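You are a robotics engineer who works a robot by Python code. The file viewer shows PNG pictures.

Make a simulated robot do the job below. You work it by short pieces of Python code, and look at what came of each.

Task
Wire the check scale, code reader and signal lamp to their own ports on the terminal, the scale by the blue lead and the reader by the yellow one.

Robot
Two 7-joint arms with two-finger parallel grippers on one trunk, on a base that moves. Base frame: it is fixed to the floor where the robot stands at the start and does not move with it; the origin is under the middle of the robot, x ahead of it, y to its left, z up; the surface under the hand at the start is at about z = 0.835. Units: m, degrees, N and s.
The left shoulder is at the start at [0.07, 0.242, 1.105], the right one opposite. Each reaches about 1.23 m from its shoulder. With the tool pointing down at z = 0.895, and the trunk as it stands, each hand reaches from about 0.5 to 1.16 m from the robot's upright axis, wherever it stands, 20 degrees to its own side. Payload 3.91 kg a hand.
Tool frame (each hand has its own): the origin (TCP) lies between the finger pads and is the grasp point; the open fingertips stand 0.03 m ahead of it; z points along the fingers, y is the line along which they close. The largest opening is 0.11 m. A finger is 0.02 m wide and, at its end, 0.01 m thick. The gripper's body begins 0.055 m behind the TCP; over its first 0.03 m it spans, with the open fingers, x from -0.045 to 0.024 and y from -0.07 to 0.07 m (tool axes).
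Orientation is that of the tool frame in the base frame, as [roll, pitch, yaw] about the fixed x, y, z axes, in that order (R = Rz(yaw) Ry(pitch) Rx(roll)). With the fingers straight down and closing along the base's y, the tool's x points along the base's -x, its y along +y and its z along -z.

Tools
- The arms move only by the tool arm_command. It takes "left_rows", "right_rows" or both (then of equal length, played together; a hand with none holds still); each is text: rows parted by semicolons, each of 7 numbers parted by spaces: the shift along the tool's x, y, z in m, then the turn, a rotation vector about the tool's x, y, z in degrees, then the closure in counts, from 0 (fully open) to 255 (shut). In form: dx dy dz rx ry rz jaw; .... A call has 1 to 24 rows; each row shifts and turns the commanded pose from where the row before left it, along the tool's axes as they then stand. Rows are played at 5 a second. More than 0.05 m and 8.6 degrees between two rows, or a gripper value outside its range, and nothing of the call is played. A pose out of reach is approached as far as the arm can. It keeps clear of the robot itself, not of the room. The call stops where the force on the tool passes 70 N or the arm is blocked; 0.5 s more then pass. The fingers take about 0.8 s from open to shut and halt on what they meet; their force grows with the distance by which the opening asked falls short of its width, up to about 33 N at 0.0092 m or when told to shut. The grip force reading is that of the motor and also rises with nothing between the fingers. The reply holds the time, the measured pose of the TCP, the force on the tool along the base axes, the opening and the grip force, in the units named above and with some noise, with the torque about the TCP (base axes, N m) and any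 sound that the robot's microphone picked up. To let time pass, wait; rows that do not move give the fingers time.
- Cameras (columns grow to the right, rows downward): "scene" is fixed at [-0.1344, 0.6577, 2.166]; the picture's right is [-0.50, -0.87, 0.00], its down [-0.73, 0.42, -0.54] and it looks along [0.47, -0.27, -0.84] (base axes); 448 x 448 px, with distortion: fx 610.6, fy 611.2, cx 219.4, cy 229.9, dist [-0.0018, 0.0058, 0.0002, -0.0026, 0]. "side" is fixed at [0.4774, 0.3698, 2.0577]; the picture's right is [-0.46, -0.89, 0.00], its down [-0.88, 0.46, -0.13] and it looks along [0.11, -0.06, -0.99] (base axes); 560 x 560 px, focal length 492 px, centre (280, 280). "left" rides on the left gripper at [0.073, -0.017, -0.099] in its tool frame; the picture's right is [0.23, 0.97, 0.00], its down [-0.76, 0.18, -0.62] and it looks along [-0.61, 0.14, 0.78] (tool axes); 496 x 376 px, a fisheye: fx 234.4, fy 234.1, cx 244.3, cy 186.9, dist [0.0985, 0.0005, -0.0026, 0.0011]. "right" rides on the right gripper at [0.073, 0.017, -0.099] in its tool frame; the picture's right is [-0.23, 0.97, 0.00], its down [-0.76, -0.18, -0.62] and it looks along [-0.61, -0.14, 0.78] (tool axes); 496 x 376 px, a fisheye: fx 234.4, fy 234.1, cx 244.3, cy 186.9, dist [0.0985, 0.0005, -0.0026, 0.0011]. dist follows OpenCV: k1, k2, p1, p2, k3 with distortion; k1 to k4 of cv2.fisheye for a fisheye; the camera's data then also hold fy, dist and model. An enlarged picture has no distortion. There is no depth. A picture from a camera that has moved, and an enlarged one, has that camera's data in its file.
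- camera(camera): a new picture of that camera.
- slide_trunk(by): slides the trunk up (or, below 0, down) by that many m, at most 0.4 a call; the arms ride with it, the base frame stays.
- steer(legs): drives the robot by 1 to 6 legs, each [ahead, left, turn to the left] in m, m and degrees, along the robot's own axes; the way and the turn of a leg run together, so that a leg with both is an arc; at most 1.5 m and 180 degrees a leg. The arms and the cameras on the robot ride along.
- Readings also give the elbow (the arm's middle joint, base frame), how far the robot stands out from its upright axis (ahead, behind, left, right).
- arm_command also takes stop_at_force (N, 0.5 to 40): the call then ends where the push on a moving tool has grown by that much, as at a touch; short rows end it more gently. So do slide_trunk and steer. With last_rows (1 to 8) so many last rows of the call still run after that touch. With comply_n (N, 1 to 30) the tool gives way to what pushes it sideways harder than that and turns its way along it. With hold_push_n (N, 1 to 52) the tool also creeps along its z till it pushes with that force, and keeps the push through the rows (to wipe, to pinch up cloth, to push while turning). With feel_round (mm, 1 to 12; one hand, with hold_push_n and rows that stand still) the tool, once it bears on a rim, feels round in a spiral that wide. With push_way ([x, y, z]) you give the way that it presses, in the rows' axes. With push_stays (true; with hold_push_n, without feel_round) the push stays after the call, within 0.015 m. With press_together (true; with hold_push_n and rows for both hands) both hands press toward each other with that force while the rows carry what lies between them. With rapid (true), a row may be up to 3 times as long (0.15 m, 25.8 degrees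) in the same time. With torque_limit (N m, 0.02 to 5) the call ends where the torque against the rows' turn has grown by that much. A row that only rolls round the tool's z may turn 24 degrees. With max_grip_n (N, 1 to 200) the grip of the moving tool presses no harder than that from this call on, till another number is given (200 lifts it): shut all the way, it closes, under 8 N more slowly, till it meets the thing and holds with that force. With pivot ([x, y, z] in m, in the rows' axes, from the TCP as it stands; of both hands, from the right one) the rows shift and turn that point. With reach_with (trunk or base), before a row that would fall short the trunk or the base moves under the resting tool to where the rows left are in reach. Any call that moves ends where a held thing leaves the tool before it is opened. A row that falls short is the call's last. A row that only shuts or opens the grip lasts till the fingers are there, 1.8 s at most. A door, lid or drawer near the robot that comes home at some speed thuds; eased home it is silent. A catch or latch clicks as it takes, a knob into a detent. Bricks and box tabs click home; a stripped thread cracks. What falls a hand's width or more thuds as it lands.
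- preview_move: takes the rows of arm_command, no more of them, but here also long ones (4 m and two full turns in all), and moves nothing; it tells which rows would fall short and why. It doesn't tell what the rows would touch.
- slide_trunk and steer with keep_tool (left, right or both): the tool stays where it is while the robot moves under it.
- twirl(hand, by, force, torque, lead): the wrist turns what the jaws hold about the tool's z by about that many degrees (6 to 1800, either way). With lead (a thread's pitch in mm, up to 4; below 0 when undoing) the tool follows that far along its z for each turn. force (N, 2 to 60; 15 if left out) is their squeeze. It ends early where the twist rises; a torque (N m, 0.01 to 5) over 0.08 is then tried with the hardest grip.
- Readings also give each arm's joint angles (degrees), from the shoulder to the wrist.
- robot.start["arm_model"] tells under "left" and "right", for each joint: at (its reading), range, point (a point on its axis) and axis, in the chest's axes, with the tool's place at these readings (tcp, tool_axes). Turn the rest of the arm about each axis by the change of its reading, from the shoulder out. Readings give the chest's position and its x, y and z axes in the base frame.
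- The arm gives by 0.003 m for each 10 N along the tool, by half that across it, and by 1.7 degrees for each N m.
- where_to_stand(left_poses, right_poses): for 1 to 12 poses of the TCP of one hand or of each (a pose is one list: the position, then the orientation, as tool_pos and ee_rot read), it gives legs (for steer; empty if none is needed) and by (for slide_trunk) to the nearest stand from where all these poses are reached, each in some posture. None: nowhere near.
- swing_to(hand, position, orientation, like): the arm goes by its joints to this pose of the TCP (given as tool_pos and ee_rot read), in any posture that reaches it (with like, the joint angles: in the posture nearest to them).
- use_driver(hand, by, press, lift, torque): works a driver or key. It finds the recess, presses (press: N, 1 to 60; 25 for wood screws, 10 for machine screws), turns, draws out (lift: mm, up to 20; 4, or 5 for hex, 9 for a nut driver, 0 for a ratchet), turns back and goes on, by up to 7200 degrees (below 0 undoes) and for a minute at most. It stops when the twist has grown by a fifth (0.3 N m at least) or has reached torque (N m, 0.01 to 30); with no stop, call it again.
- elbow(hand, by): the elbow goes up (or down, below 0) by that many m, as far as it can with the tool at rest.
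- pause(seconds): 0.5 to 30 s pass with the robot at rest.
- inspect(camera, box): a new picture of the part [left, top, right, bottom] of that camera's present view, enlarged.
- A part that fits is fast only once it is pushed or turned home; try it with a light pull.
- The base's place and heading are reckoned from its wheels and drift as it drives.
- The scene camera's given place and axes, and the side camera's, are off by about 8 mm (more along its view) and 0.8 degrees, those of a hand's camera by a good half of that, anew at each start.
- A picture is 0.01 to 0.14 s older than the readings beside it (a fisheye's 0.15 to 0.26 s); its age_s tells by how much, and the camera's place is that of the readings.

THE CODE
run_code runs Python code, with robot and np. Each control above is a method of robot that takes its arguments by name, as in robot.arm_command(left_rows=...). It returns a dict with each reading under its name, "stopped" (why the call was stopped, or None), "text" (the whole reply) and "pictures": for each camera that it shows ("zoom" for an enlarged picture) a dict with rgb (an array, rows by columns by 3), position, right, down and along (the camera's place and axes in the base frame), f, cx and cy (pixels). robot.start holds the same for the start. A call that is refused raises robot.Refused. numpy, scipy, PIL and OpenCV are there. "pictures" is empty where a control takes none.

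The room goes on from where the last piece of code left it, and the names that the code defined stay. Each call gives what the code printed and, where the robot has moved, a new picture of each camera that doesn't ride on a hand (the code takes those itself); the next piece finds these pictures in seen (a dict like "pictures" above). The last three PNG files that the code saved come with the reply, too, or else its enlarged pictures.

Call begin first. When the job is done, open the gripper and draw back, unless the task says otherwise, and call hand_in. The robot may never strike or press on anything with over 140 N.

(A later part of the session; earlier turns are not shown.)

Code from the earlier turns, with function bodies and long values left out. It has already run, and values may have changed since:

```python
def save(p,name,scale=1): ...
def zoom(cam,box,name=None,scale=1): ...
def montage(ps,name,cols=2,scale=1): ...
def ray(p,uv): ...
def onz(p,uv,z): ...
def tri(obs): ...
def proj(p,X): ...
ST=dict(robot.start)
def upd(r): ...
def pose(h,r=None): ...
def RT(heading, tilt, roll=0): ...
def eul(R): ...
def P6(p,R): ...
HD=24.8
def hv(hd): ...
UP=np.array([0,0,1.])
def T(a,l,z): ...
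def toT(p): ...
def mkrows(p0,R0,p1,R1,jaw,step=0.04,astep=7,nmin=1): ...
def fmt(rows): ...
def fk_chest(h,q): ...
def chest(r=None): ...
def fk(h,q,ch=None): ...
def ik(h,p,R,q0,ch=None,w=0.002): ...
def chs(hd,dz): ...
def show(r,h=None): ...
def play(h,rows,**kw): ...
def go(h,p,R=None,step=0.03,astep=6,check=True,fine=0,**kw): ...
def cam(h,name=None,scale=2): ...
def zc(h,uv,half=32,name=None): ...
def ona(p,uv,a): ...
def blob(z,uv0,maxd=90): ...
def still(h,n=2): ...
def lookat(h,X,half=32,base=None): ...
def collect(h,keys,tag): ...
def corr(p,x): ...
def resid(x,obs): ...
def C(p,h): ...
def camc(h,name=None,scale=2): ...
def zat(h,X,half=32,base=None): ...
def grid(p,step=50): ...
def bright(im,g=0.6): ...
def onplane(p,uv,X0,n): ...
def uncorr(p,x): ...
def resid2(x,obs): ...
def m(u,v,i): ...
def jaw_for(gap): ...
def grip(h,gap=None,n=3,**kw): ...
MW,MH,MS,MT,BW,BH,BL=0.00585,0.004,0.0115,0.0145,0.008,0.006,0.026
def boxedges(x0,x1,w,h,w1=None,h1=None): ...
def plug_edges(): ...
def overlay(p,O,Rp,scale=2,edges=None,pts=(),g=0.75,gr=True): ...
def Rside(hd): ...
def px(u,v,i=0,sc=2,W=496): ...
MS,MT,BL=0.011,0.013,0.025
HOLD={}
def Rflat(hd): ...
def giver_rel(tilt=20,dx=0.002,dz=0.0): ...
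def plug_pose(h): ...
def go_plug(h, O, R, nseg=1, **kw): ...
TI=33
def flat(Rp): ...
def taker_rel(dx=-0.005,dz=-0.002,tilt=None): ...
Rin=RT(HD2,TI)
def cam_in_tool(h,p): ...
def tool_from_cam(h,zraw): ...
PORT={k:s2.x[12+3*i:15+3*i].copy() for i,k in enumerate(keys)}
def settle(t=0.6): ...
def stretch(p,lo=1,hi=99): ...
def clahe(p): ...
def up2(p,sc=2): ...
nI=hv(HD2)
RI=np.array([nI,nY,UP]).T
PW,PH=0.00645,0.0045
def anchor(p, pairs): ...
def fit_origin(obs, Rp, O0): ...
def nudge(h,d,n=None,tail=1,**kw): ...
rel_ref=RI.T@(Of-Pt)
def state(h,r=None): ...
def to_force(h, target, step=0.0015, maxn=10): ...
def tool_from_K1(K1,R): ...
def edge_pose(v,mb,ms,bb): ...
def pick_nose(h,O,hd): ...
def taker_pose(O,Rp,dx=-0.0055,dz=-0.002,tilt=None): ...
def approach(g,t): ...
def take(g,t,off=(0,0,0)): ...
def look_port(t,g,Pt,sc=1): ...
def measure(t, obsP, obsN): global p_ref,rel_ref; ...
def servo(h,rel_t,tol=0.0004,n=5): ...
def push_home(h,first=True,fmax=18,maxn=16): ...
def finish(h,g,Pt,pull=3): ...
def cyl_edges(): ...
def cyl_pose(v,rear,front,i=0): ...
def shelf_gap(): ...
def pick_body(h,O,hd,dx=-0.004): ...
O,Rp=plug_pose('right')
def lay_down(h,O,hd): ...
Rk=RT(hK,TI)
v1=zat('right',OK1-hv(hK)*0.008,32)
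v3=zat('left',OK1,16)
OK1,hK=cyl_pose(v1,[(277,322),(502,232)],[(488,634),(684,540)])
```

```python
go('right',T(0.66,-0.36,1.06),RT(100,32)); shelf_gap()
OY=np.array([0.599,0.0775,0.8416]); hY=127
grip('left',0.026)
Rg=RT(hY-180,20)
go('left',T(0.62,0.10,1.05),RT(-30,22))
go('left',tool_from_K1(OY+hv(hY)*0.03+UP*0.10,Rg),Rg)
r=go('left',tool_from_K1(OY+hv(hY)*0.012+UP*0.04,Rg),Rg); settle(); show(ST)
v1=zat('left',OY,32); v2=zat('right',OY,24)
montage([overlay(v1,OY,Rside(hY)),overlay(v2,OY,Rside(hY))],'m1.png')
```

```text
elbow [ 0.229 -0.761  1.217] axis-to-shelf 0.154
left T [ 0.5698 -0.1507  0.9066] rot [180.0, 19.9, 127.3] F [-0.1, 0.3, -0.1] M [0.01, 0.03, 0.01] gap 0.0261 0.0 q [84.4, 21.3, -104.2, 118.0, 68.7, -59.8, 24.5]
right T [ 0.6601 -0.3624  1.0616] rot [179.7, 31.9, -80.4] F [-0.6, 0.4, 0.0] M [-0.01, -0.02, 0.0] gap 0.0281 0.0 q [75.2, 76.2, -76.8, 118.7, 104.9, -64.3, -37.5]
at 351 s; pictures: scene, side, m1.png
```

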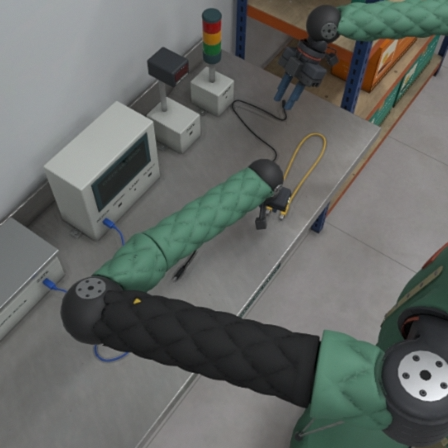

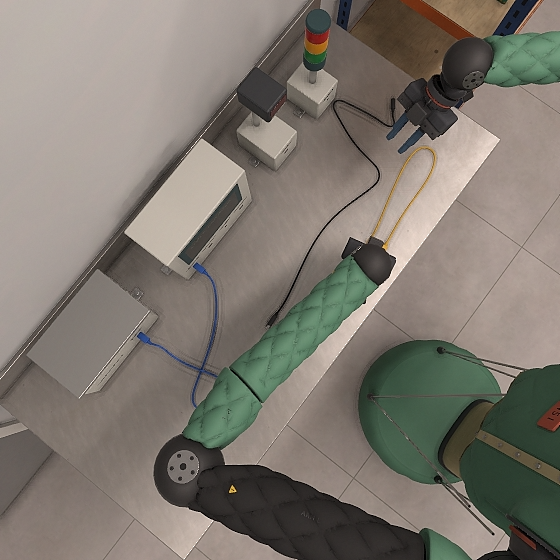

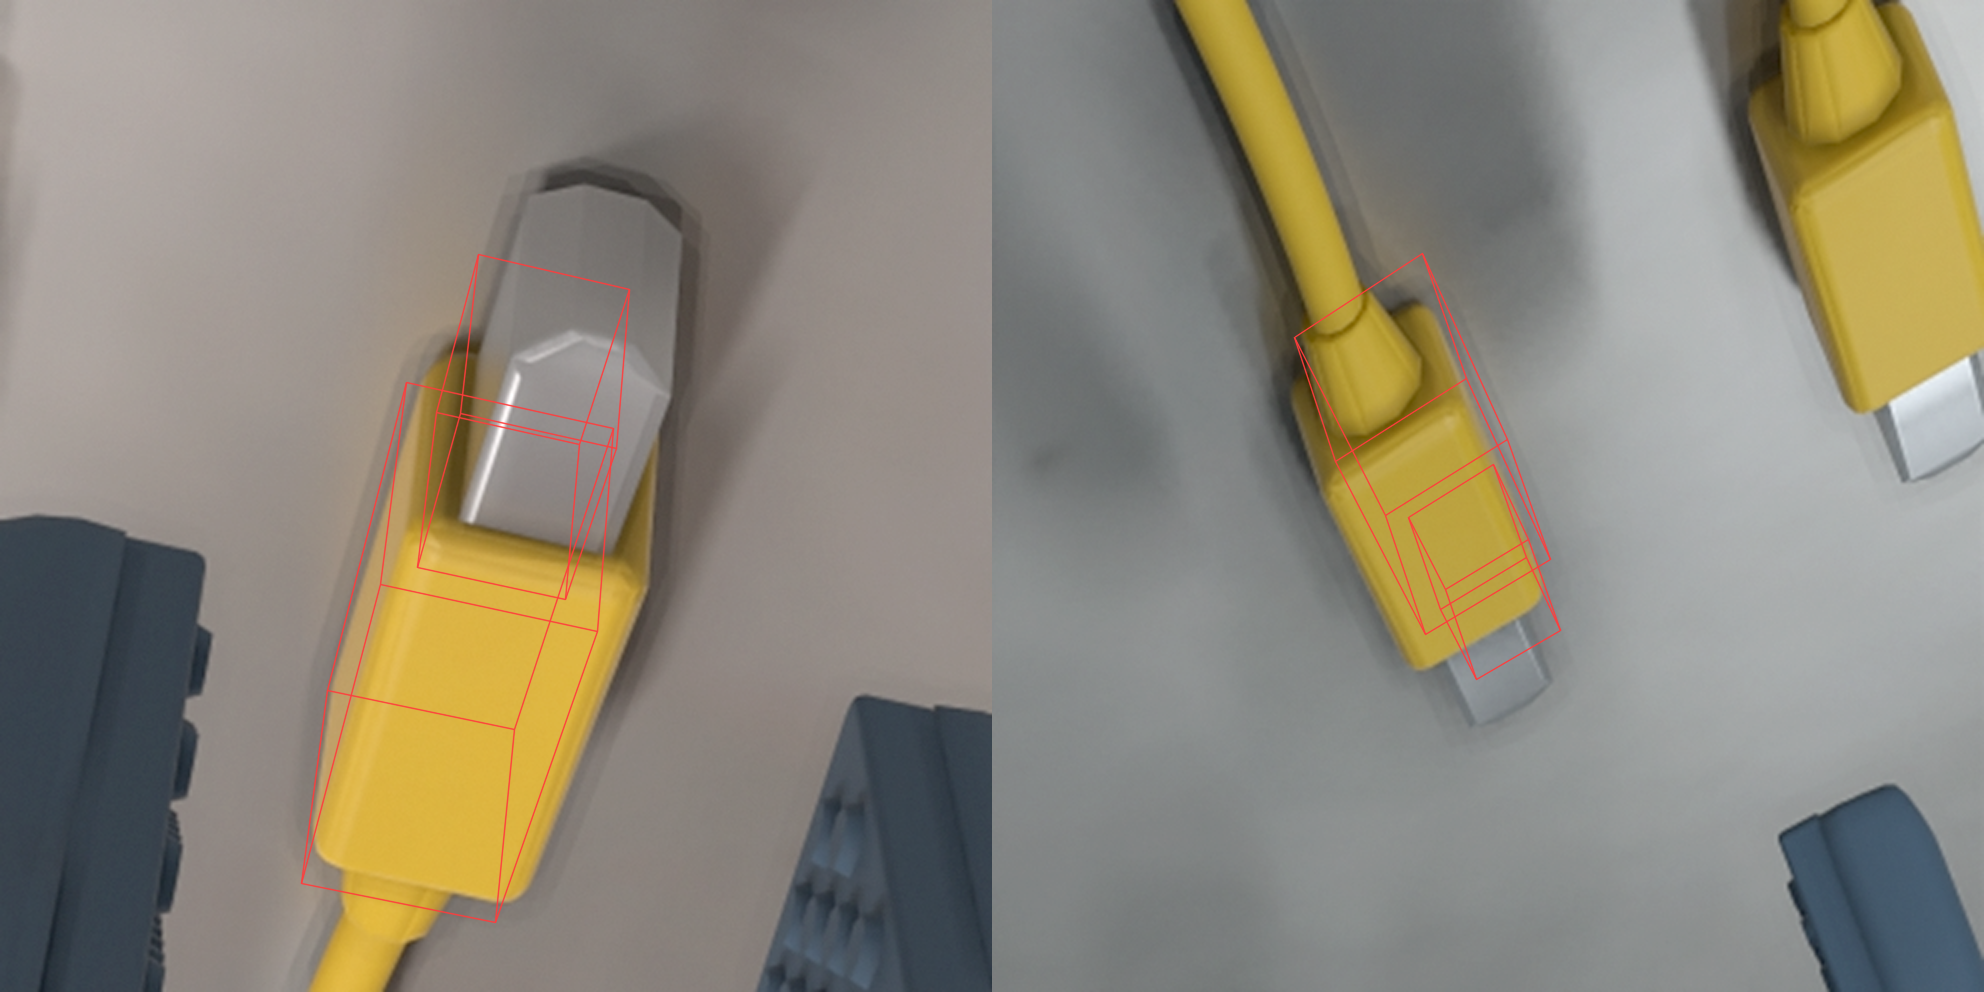

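```python
OY,hY=edge_pose(v1,[(461,522),(606,552)],[(516,362),(667,396)],[(316,863),(520,906)])
pick_nose('left',OY,hY)
assert 0.005<ST['left_finger_gap']<0.009
O,Rp=plug_pose('left')
v1=zat('left',O,40); v2=zat('right',O,24)
montage([overlay(v1,O,Rp),overlay(v2,O,Rp)],'m2.png',scale=0.7)
go_plug('left',np.array([O[0]+0.02,O[1]+0.005,0.95]),RT(-60,20))
r=go_plug('left',T(0.69,-0.15,0.955),RT(-65,20,90)); settle(); show(ST)
```

```text
O [0.5978 0.0814 0.8416] hd 125.52771736884097 nose 0.011088914140291976 width 0.007679328357086852
STOPPED stopped in row 5 (left hand): the force on the tool changed by as much as was asked; the commanded pose now lies on the row's line, as far along as the tool got
K1 [0.5963 0.0833 0.8417] want [0.5963 0.0835 0.8405] K2 [0.5859 0.0978 0.8352]
left T [ 0.572  -0.156   0.8685] rot [-179.9, 20.3, 125.3] F [-0.2, 0.6, -0.1] M [0.03, 0.01, -0.03] gap 0.0121 33.0 q [81.3, 20.6, -106.0, 115.3, 66.0, -57.3, 21.6]
left T [ 0.5719 -0.1554  0.8977] rot [179.9, 20.3, 125.8] F [-1.4, -0.5, 0.5] M [0.03, 0.0, -0.02] gap 0.0121 32.8 q [83.6, 21.0, -103.9, 117.1, 68.8, -59.4, 22.4]
Traceback (most recent call last):
  File "code53", line 4, in <module>
    assert 0.005<ST['left_finger_gap']<0.009
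           ^^^^^^^^^^^^^^^^^^^^^^^^^^^^^^^^^
AssertionError
at 362 s; pictures: scene, side
```

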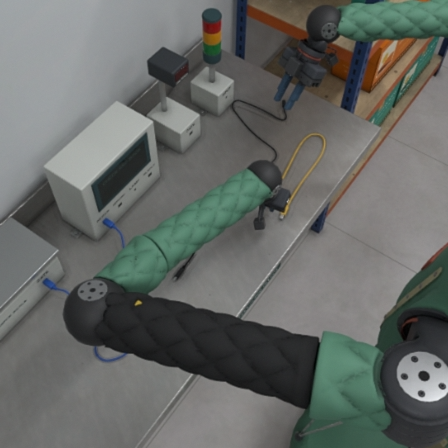

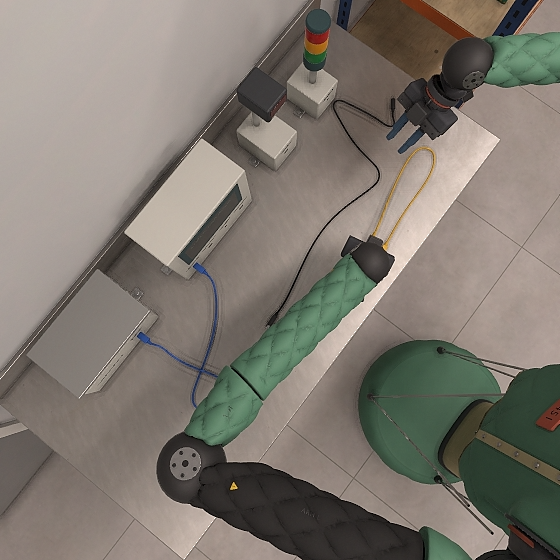

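```python
O,Rp=plug_pose('left')
v1=zat('left',O,40); v2=zat('right',O,20)
montage([overlay(v1,None,Rp),overlay(v2,None,Rp)],'m1.png',scale=0.9)
```

```text
at 362 s; pictures: m1.png
```

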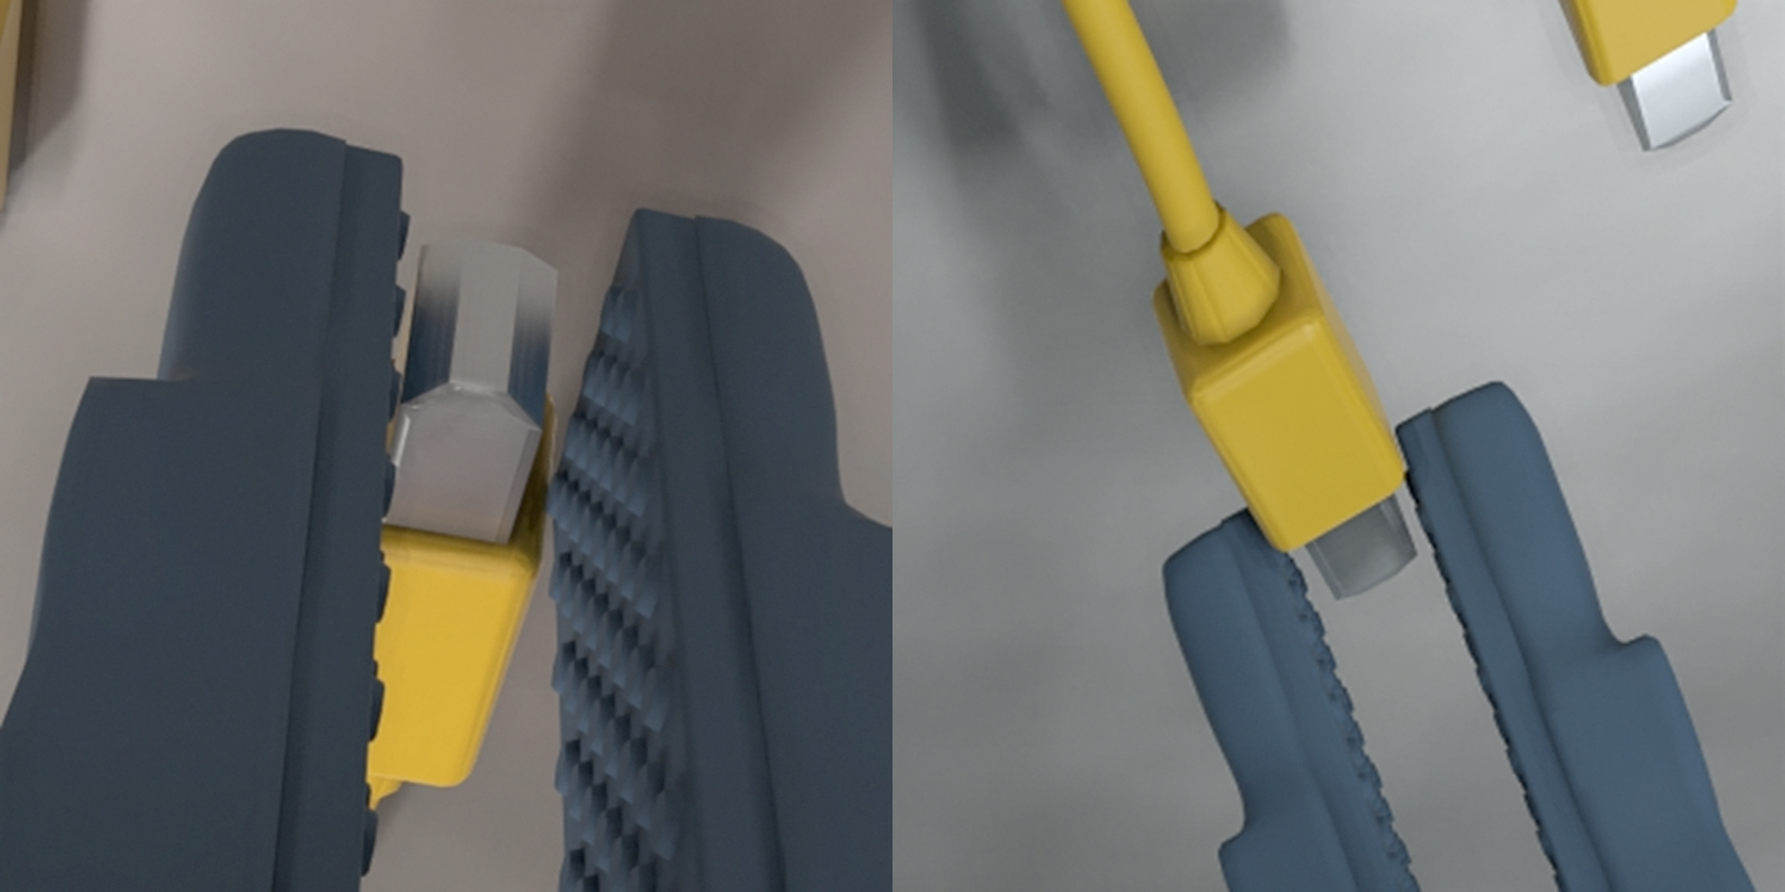

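```python
p,R=pose('left')
go('left',p-UP*0.024,R,step=0.008)
r=nudge('left',-UP*0.009,n=9,tail=0,stop_at_force=2.5); show(r,'left')
grip('left',0.02,4)
nudge('left',hv(hY)*0.0025+UP*0.0008,tail=3); show(ST,'left')
va=zat('left',OY,40); vb=zat('right',OY,20)
grip('left',0.014,3); r=grip('left',None,5); show(r,'left')
v1=zat('left',OY,40); v2=zat('right',OY,20)
montage([va,vb,v1,v2],'m1.png',scale=1.3)
```

```text
STOPPED stopped in row 9 (left hand): the force on the tool changed by as much as was asked; the commanded pose now lies on the row's line, as far along as the tool got
left T [ 0.5719 -0.155   0.8675] rot [-180.0, 20.4, 125.8] F [-1.4, -0.1, 1.3] M [-0.06, 0.02, -0.02] gap 0.0121 33.1 q [82.0, 20.7, -105.6, 115.8, 66.6, -57.7, 22.3]
STOPPED stopped in row 9 (left hand): the force on the tool changed by as much as was asked; the commanded pose now lies on the row's line, as far along as the tool got
left T [ 0.572  -0.1532  0.8687] rot [-180.0, 20.0, 125.9] F [-0.7, -0.1, 0.1] M [-0.03, -0.01, -0.02] gap 0.0197 0.1 q [82.1, 20.8, -105.6, 116.0, 66.8, -58.1, 22.2]
left T [ 0.5721 -0.1533  0.8685] rot [-180.0, 19.8, 125.8] F [-0.4, 0.1, 0.1] M [-0.02, -0.03, 0.0] gap 0.0068 33.2 q [82.1, 20.8, -105.6, 115.9, 67.0, -58.2, 22.1]
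at 370 s; pictures: scene, side, m1.png
```

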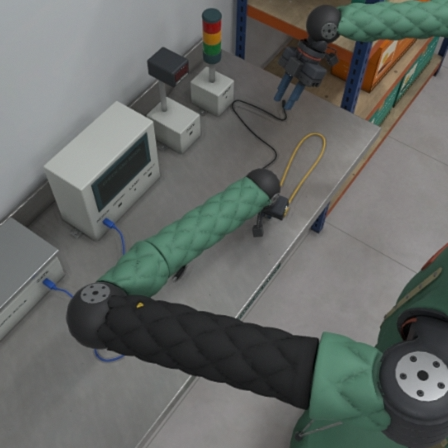

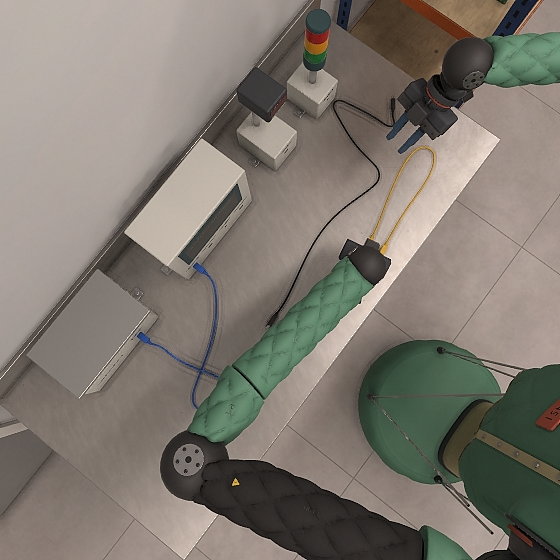

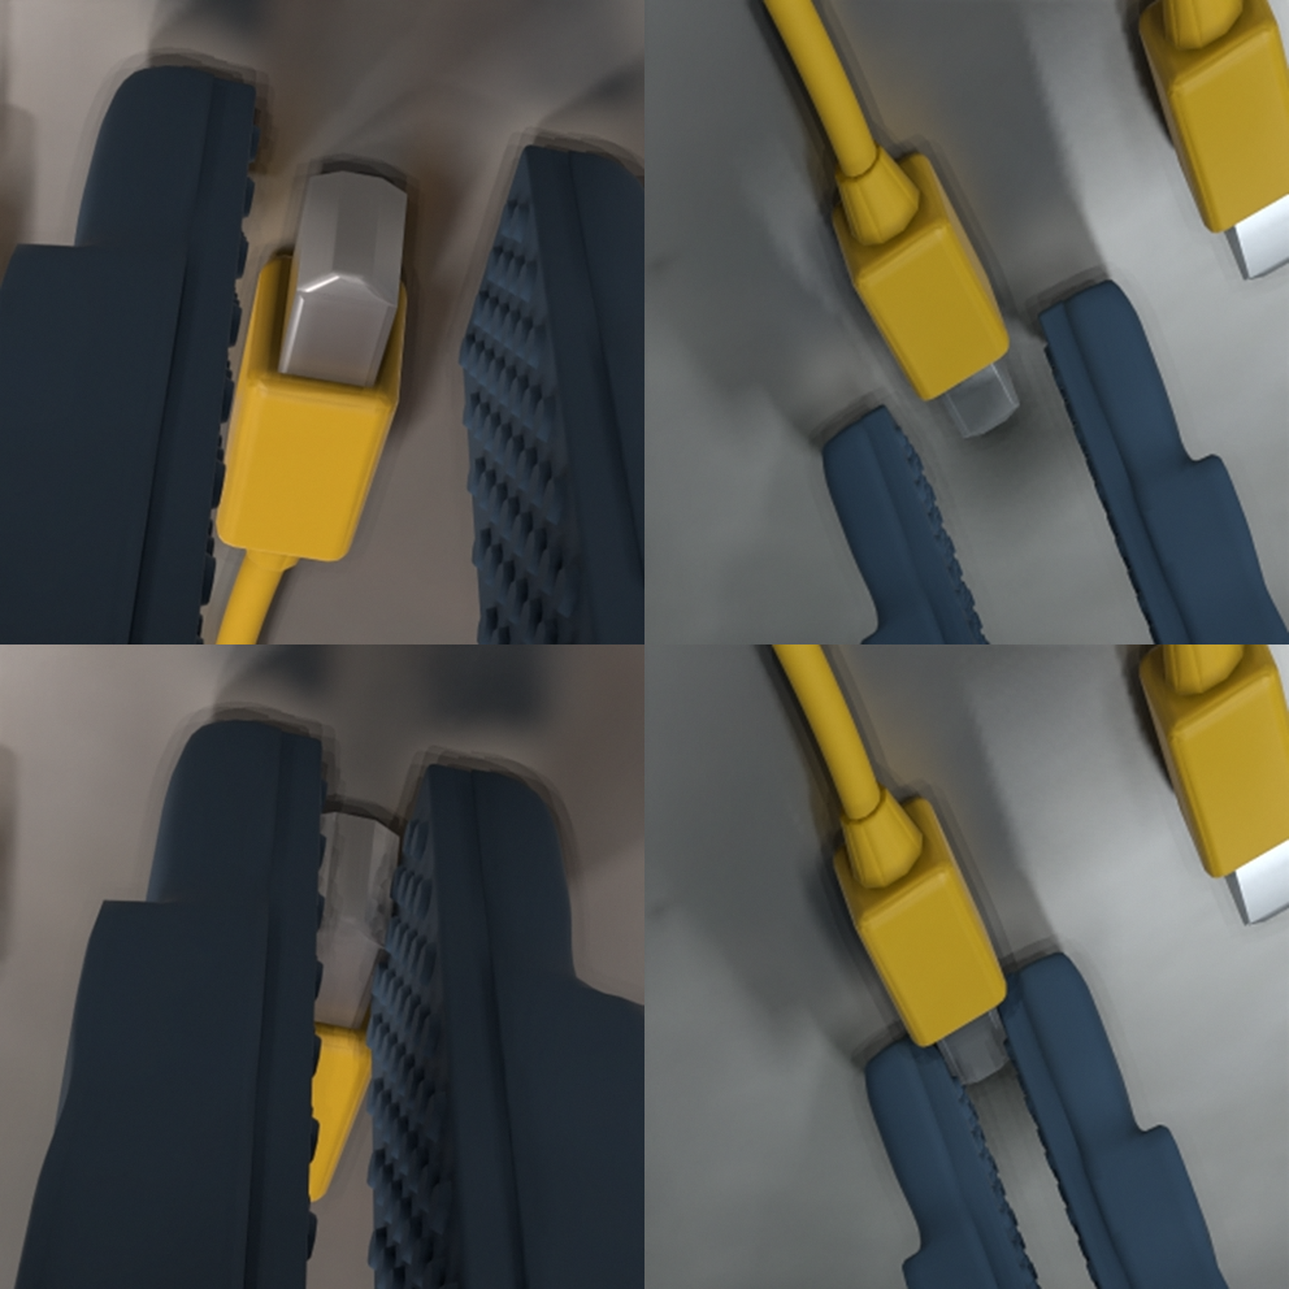

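```python
HOLD['left']=giver_rel(dx=0.0022,dz=0.0)
O,Rp=plug_pose('left')
go_plug('left',O+UP*0.03,RT(hY-180,20),step=0.01)
go_plug('left',np.array([O[0]+0.02,O[1]+0.005,0.95]),RT(-60,20))
r=go_plug('left',T(0.69,-0.15,0.955),RT(-65,20,90)); settle(); show(ST)
vt,vg,O,Rp=approach('left','right'); shelf_gap()
```

```text
left T [ 0.6666 -0.1289  0.9541] rot [90.3, 0.1, 95.1] F [0.4, 0.3, 0.2] M [-0.04, 0.05, -0.02] gap 0.0068 33.0 q [88.4, 14.8, -125.6, 119.5, -20.7, -91.5, 30.1]
right T [ 0.66   -0.3625  1.0616] rot [179.7, 31.9, -80.4] F [0.3, -0.7, 0.8] M [0.0, 0.02, -0.01] gap 0.0281 0.1 q [73.3, 76.0, -74.2, 118.7, 104.7, -65.1, -37.2]
left T [ 0.6666 -0.1288  0.9542] rot [90.4, 0.1, 95.1] F [-0.7, 0.8, -0.1] M [0.02, -0.02, -0.01] gap 0.0068 32.8 q [88.3, 14.5, -125.8, 119.4, -20.7, -91.7, 30.3]
right T [ 0.6932 -0.1954  0.9966] rot [179.7, 32.9, -65.0] F [0.8, -1.0, 0.7] M [0.0, 0.01, -0.02] gap 0.0362 0.0 q [71.5, 58.3, -78.2, 114.8, 99.6, -63.9, -39.8]
elbow [ 0.37  -0.683  1.169] axis-to-shelf 0.17
at 383 s; pictures: scene, side, m1.png, z.png
```

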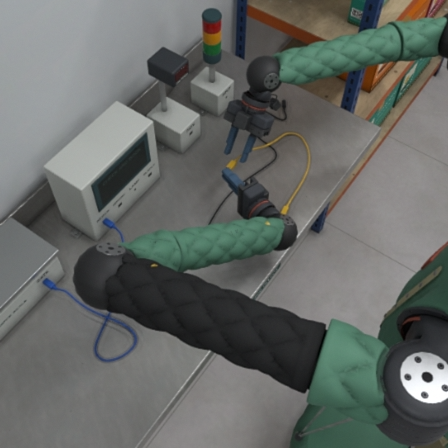

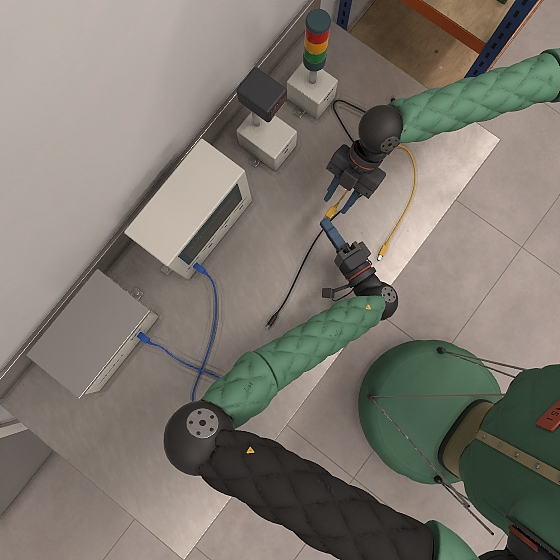

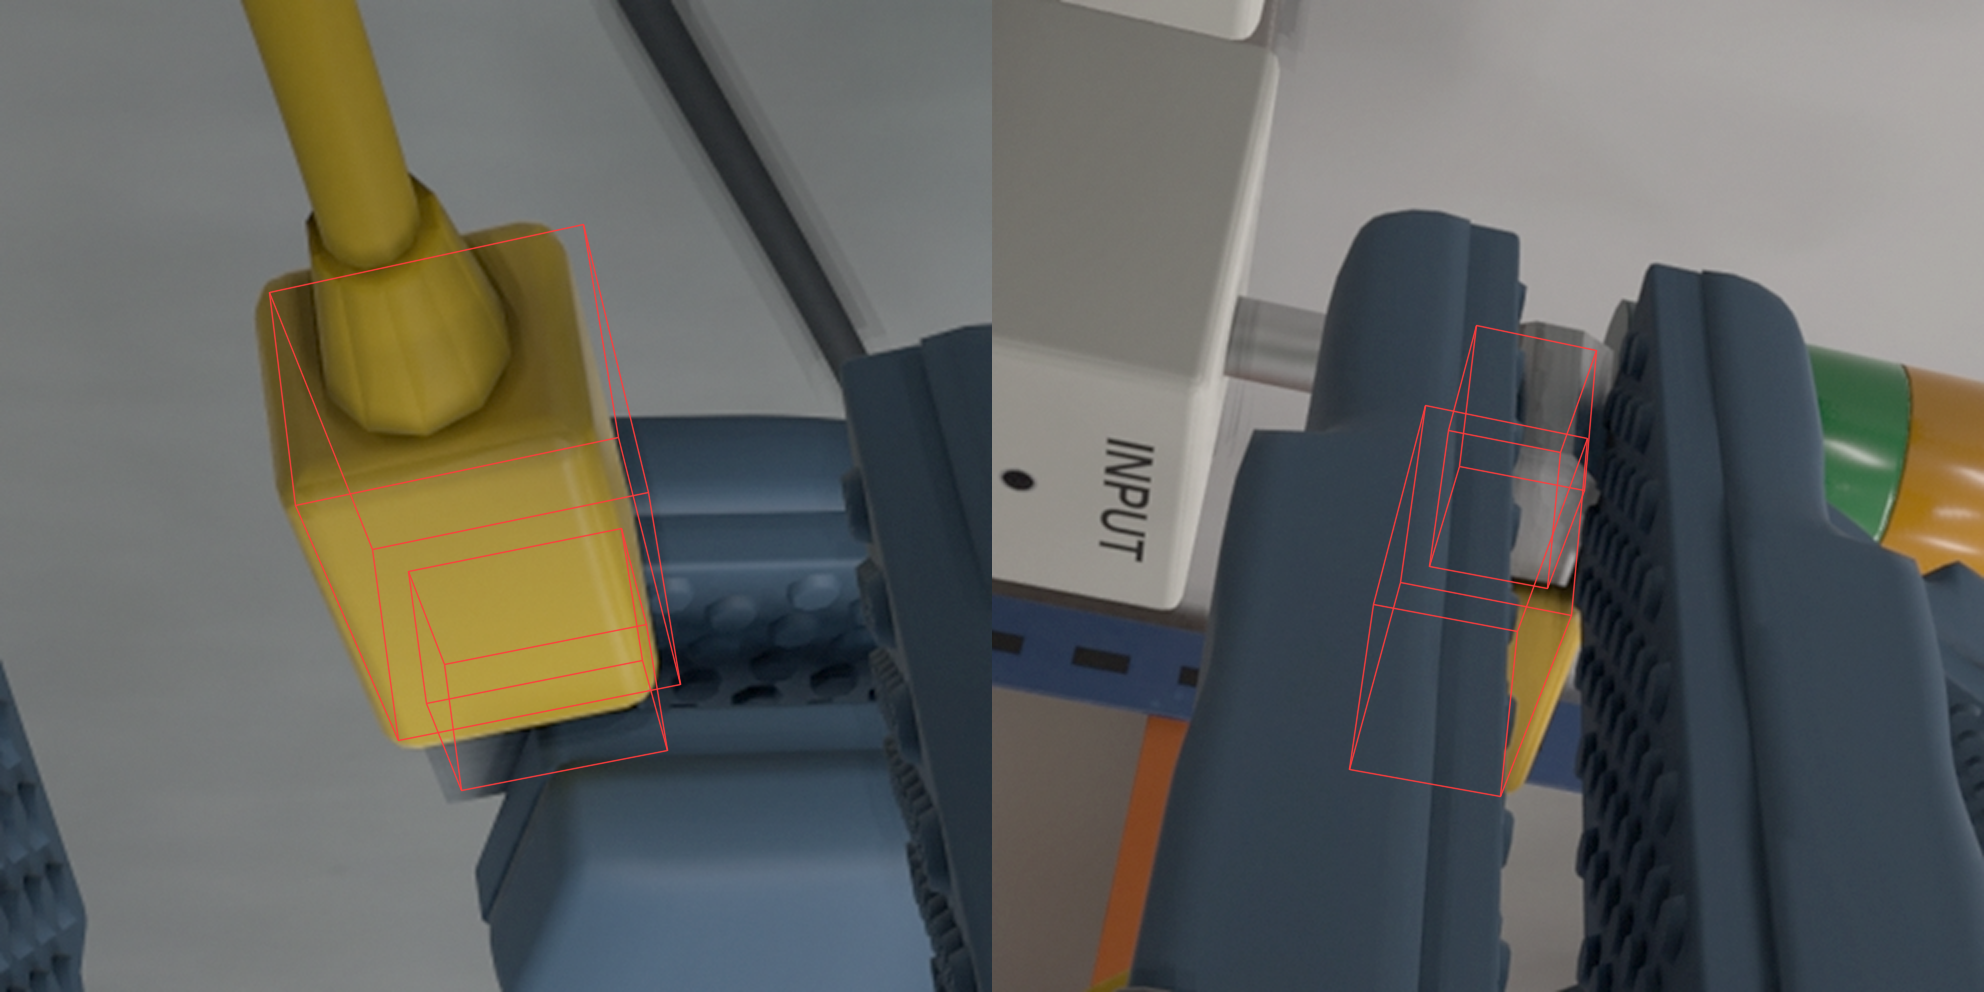

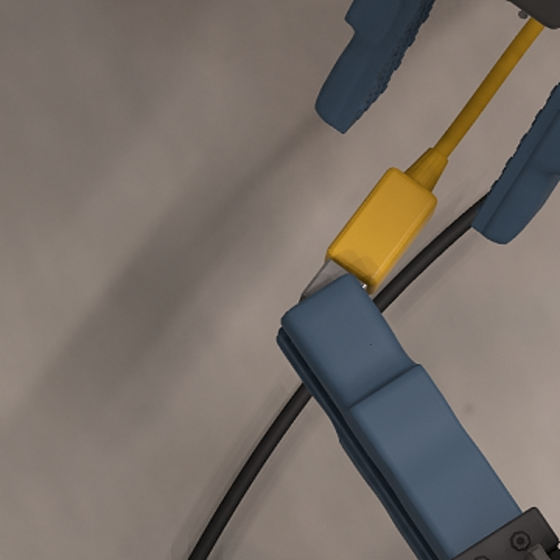

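```python
take('left','right',(0,-0.0007,0.0002))
go('left',T(0.64,0.03,1.02),RT(HD-70,35,30))
go('left',T(0.765,-0.075,0.94),RT(HD-56,42))
Pt=PORT['rd']+RI@np.array([0.002,-0.002,-0.001])
go_plug('right',T(0.76,-0.23,0.94),RT(65,TI)); shelf_gap()
go_plug('right',Pt-nI*0.06+UP*0.01,Rin); shelf_gap()
go_plug('right',Pt-nI*0.025,Rin,step=0.008); settle(); show(ST)
v2,v1=look_port('right','left',Pt)
```

```text
right T [ 0.691  -0.1784  0.9713] rot [179.3, 33.4, -65.3] F [-0.4, 0.0, -0.3] M [0.01, 0.01, 0.01] gap 0.0362 0.1 q [69.7, 56.7, -78.8, 114.3, 97.8, -62.2, -39.1]
left T [ 0.6666 -0.1288  0.9542] rot [90.4, 0.1, 95.1] F [-0.2, 0.2, -0.2] M [0.0, 0.01, 0.02] gap 0.0068 32.8 q [88.3, 14.5, -125.8, 119.4, -20.7, -91.7, 30.3]
right T [ 0.6933 -0.179   0.9723] rot [179.5, 33.2, -65.1] F [0.7, 0.7, -0.5] M [-0.05, -0.05, -0.08] gap 0.0139 32.4 q [69.8, 56.6, -78.8, 114.3, 97.4, -62.3, -38.9]
elbow [ 0.334 -0.705  1.151] axis-to-shelf 0.185
elbow [ 0.393 -0.65   1.1  ] axis-to-shelf 0.181
left T [ 0.7663 -0.0737  0.9395] rot [180.0, 42.3, 148.9] F [0.0, 0.8, 0.6] M [0.02, -0.03, 0.01] gap 0.1097 0.1 q [85.8, 32.3, -103.4, 108.6, 56.7, -38.5, 36.2]
right T [ 0.8271 -0.2421  0.9012] rot [179.9, 33.1, -155.4] F [0.0, 0.3, -1.1] M [-0.01, -0.01, -0.01] gap 0.0139 32.3 q [64.2, 50.2, -77.6, 108.4, 42.8, -70.5, 62.4]
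at 404 s; pictures: scene, side, m2.png, m1.png
```

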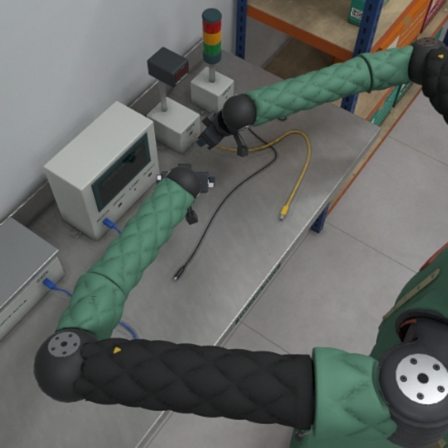

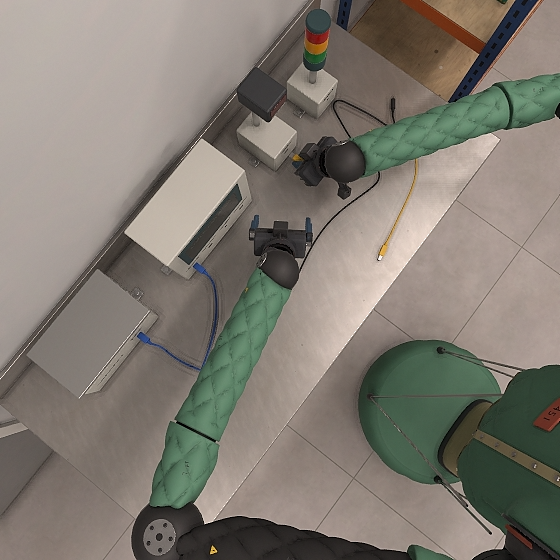

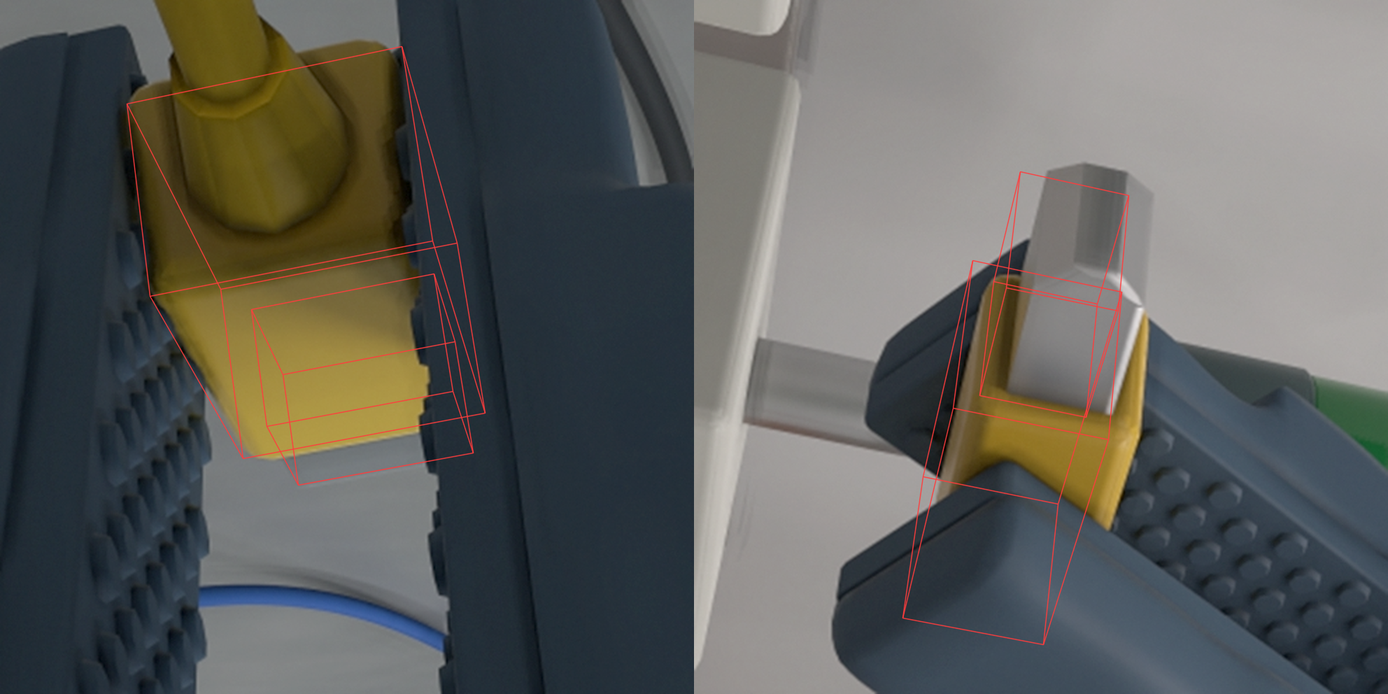

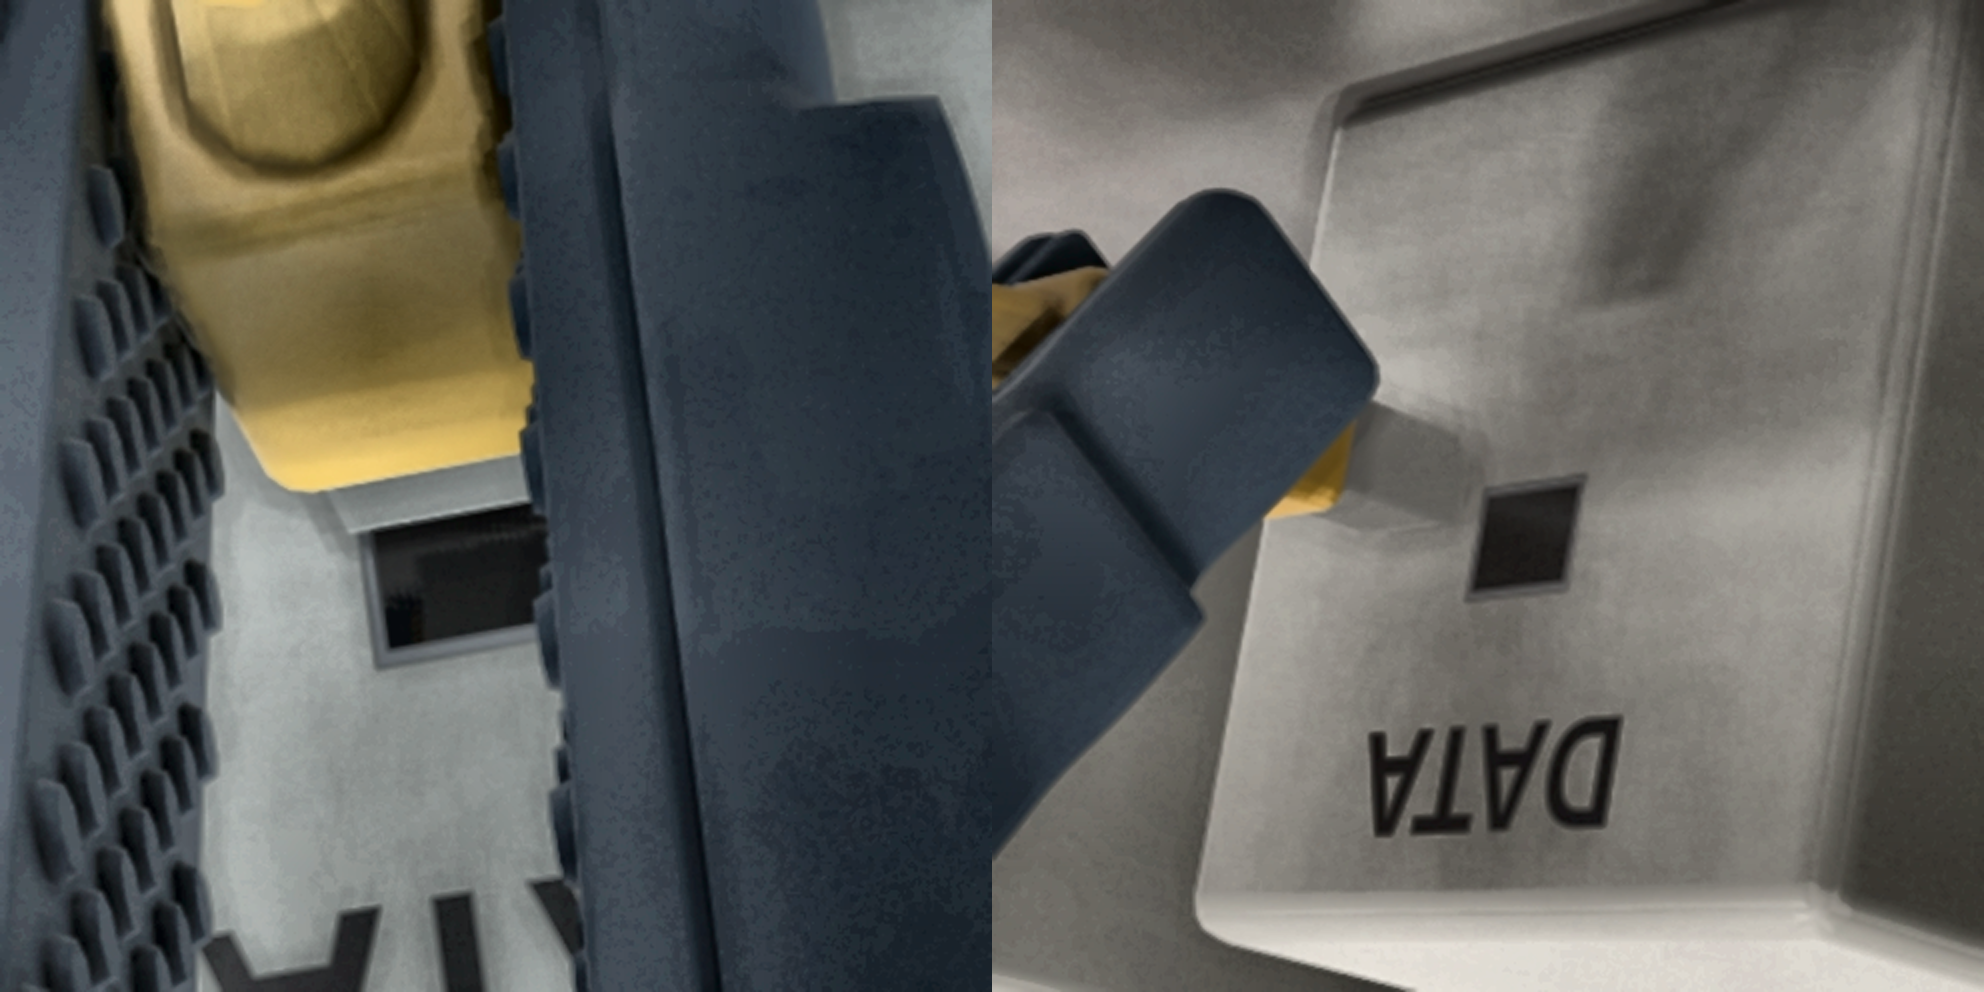

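```python
an,Of=measure('right',[(v2,[((0,-PW,PH),px(389,653))]),(v1,[((0,0,0),px(1527,538,1))])],
  [(0,(MS,-MW,MH),px(352,533)),(1,(MS,MW,-MH),px(1458,436,1)),(1,(MS,MW,MH),px(1441,522,1)),(1,(MS,-MW,MH),px(1366,530,1))])
servo('right',[-0.016,0,0]); settle(); state('right')
v2,v1=look_port('right','left',Pt)
```

```text
rel [-24.68   0.11  -0.91] err [0.02 0.26 0.21 0.4 ] nominal [-26.35   0.13   0.15]
rel [-16.5    0.22  -0.71] F [-1.  -1.2 -0.4] M [ 0.03 -0.    0.03] gap 0.0139 []
rel [-16.45   0.08  -0.71] F [ 0.2 -0.4 -0.2] M [0.   0.01 0.04] gap 0.0139 []
rel [-15.27  -0.46   0.59] F [-0.6 -0.2  0.7] M [ 0.01  0.04 -0.02] gap 0.0139 []
rel [-15.36  -0.42   0.59] F [ 0.2 -0.1 -0.1] M [-0.01  0.02  0.01] gap 0.0139 []
rel [-17.19  -0.57   0.59] F [-0.7 -0.3 -1.2] M [ 0.01  0.03 -0.03] gap 0.0139 []
rel [-17.19  -0.57   0.59] F [-0.8 -0.7  0.6] M [0.02 0.02 0.01] gap 0.0139 []
at 410 s; pictures: scene, side, m1.png
```

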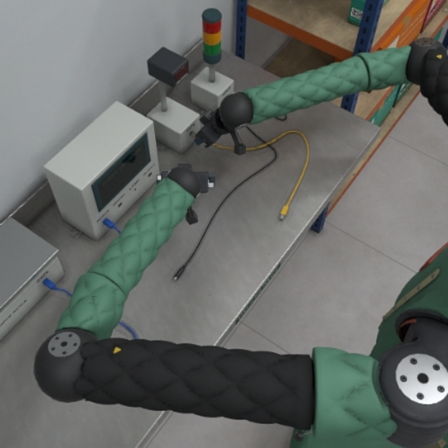

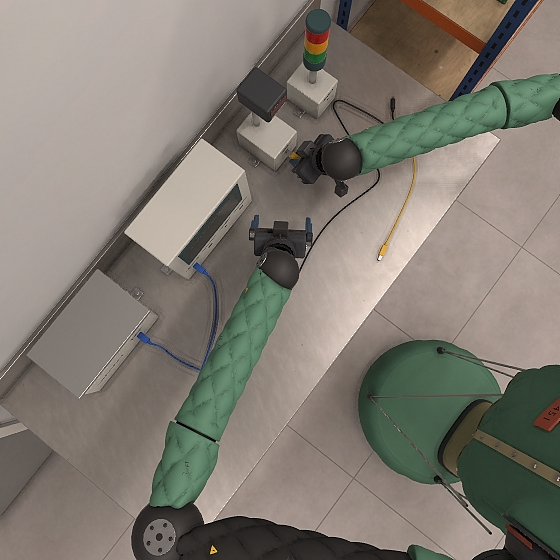

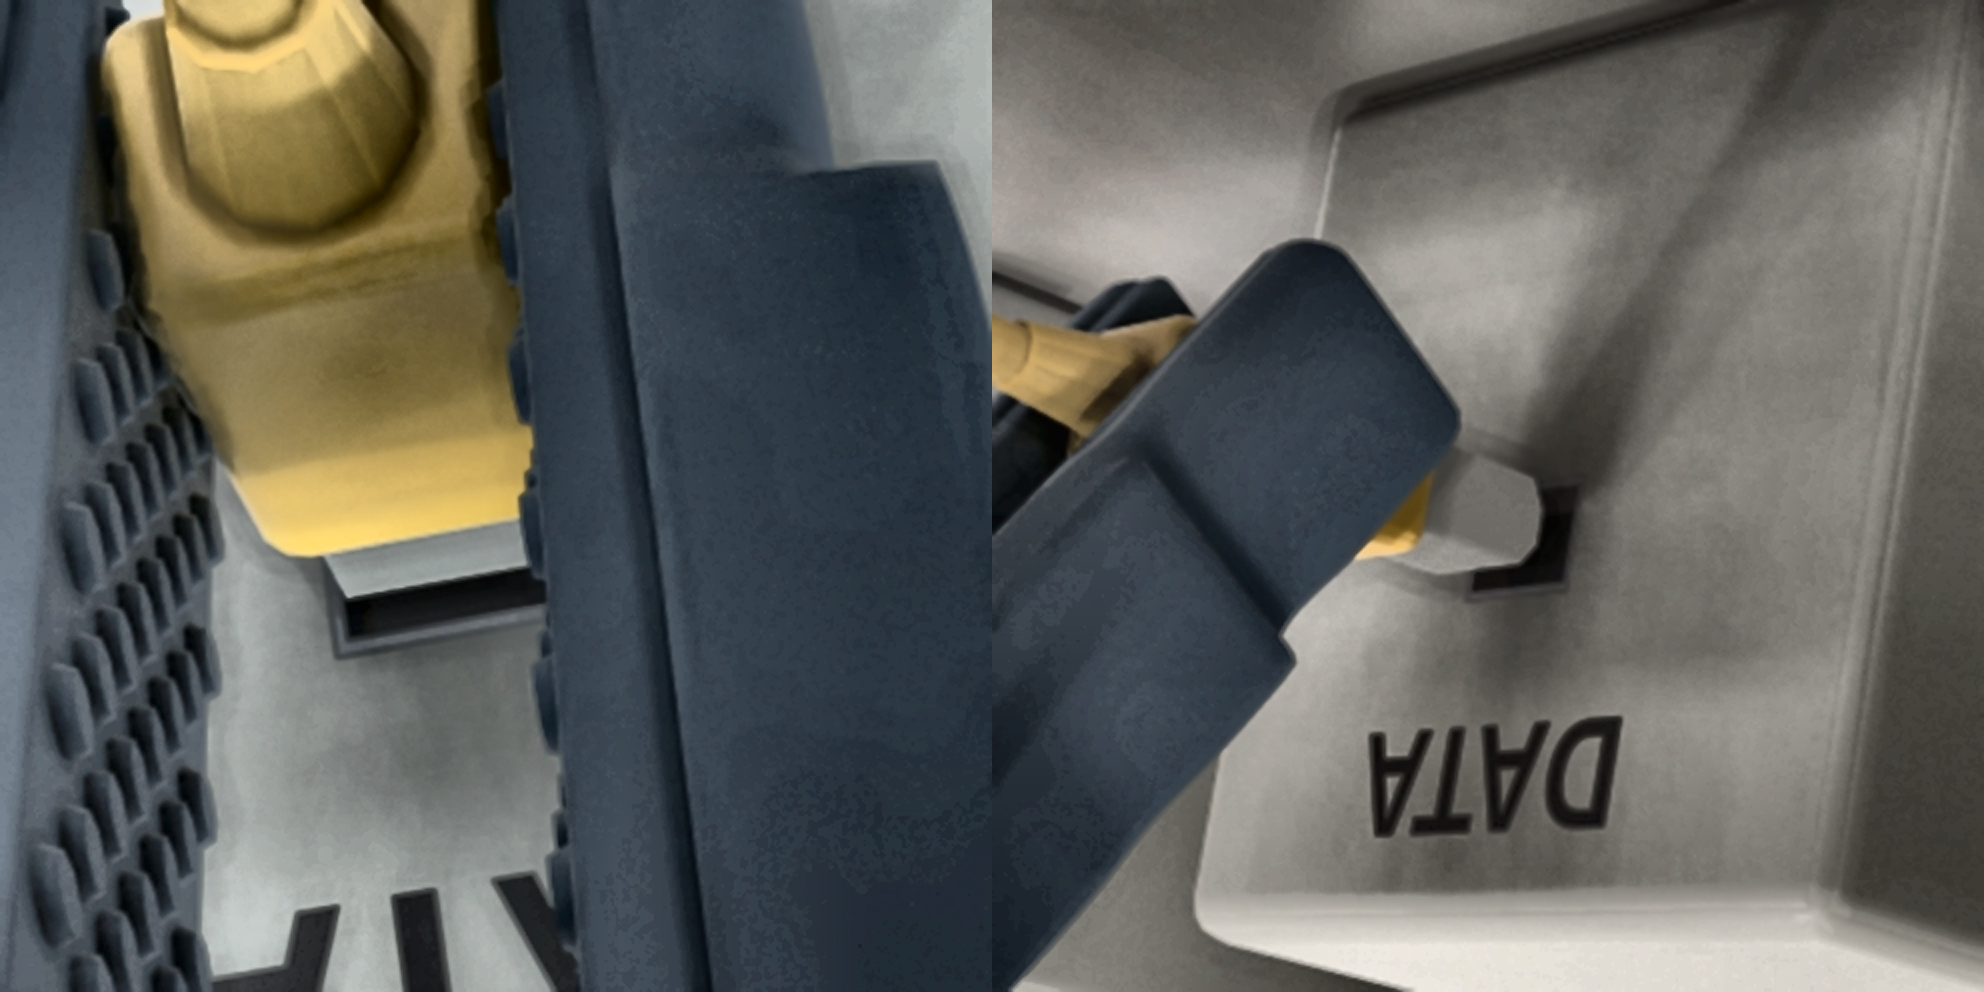

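```python
an,Of=measure('right',[(v2,[((0,-PW,PH),px(348,642))]),(v1,[((0,0,0),px(1527,538,1))])],
  [(0,(MS,-MW,MH),px(345,599)),(1,(MS,MW,-MH),px(1534,477,1)),(1,(MS,MW,MH),px(1520,564,1)),(1,(MS,-MW,MH),px(1440,574,1))])
if np.abs(rel_ref[1:]).max()<0.0013:
    push_home('right')
v2,v1=look_port('right','left',Pt,0.7)
```

```text
rel [-15.83   0.17   0.27] err [0.12 0.12 0.03 0.14] nominal [-18.85  -0.56   1.65]
rel [-12.29   2.62  -0.63] F [0. 0. 0.] M [-0.03 -0.01  0.03] gap 0.0139 []
rel [-10.35  -0.36  -0.33] F [-0.2  0.4  0.5] M [0.02 0.05 0.04] gap 0.0139 []
rel [-10.3    0.94  -1.33] F [-1.6  0.8 -0.3] M [-0.    0.02  0.05] gap 0.0139 []
rel [-8.05  0.57  0.37] F [-3.5  1.5 -3.1] M [-0.01  0.15  0.02] gap 0.0139 []
rel [-6.43  0.27 -0.03] F [-2.9  1.  -1.3] M [0.01 0.07 0.05] gap 0.0139 []
rel [-5.8   0.2  -0.23] F [-6.   2.3 -1.7] M [0.06 0.11 0.07] gap 0.0139 []
rel [-4.37  0.2  -0.63] F [-8.8  1.  -0.1] M [0.06 0.16 0.08] gap 0.0139 []
rel [-1.72  2.4  -1.73] F [-8.2  1.7 -0.1] M [0.02 0.19 0.04] gap 0.0139 []
rel [-0.75  1.62 -1.13] F [-9.5  1.4 -3. ] M [0.04 0.25 0.04] gap 0.0139 ['heard: snap']
rel [ 0.11  1.34 -0.63] F [-14.2  -0.8   0.3] M [0.04 0.25 0.01] gap 0.0139 []
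rel [ 0.11  1.34 -0.53] F [-18.5  -0.5  -0.1] M [ 0.02  0.29 -0.02] gap 0.0139 []
at 421 s; pictures: scene, side, m1.png
```

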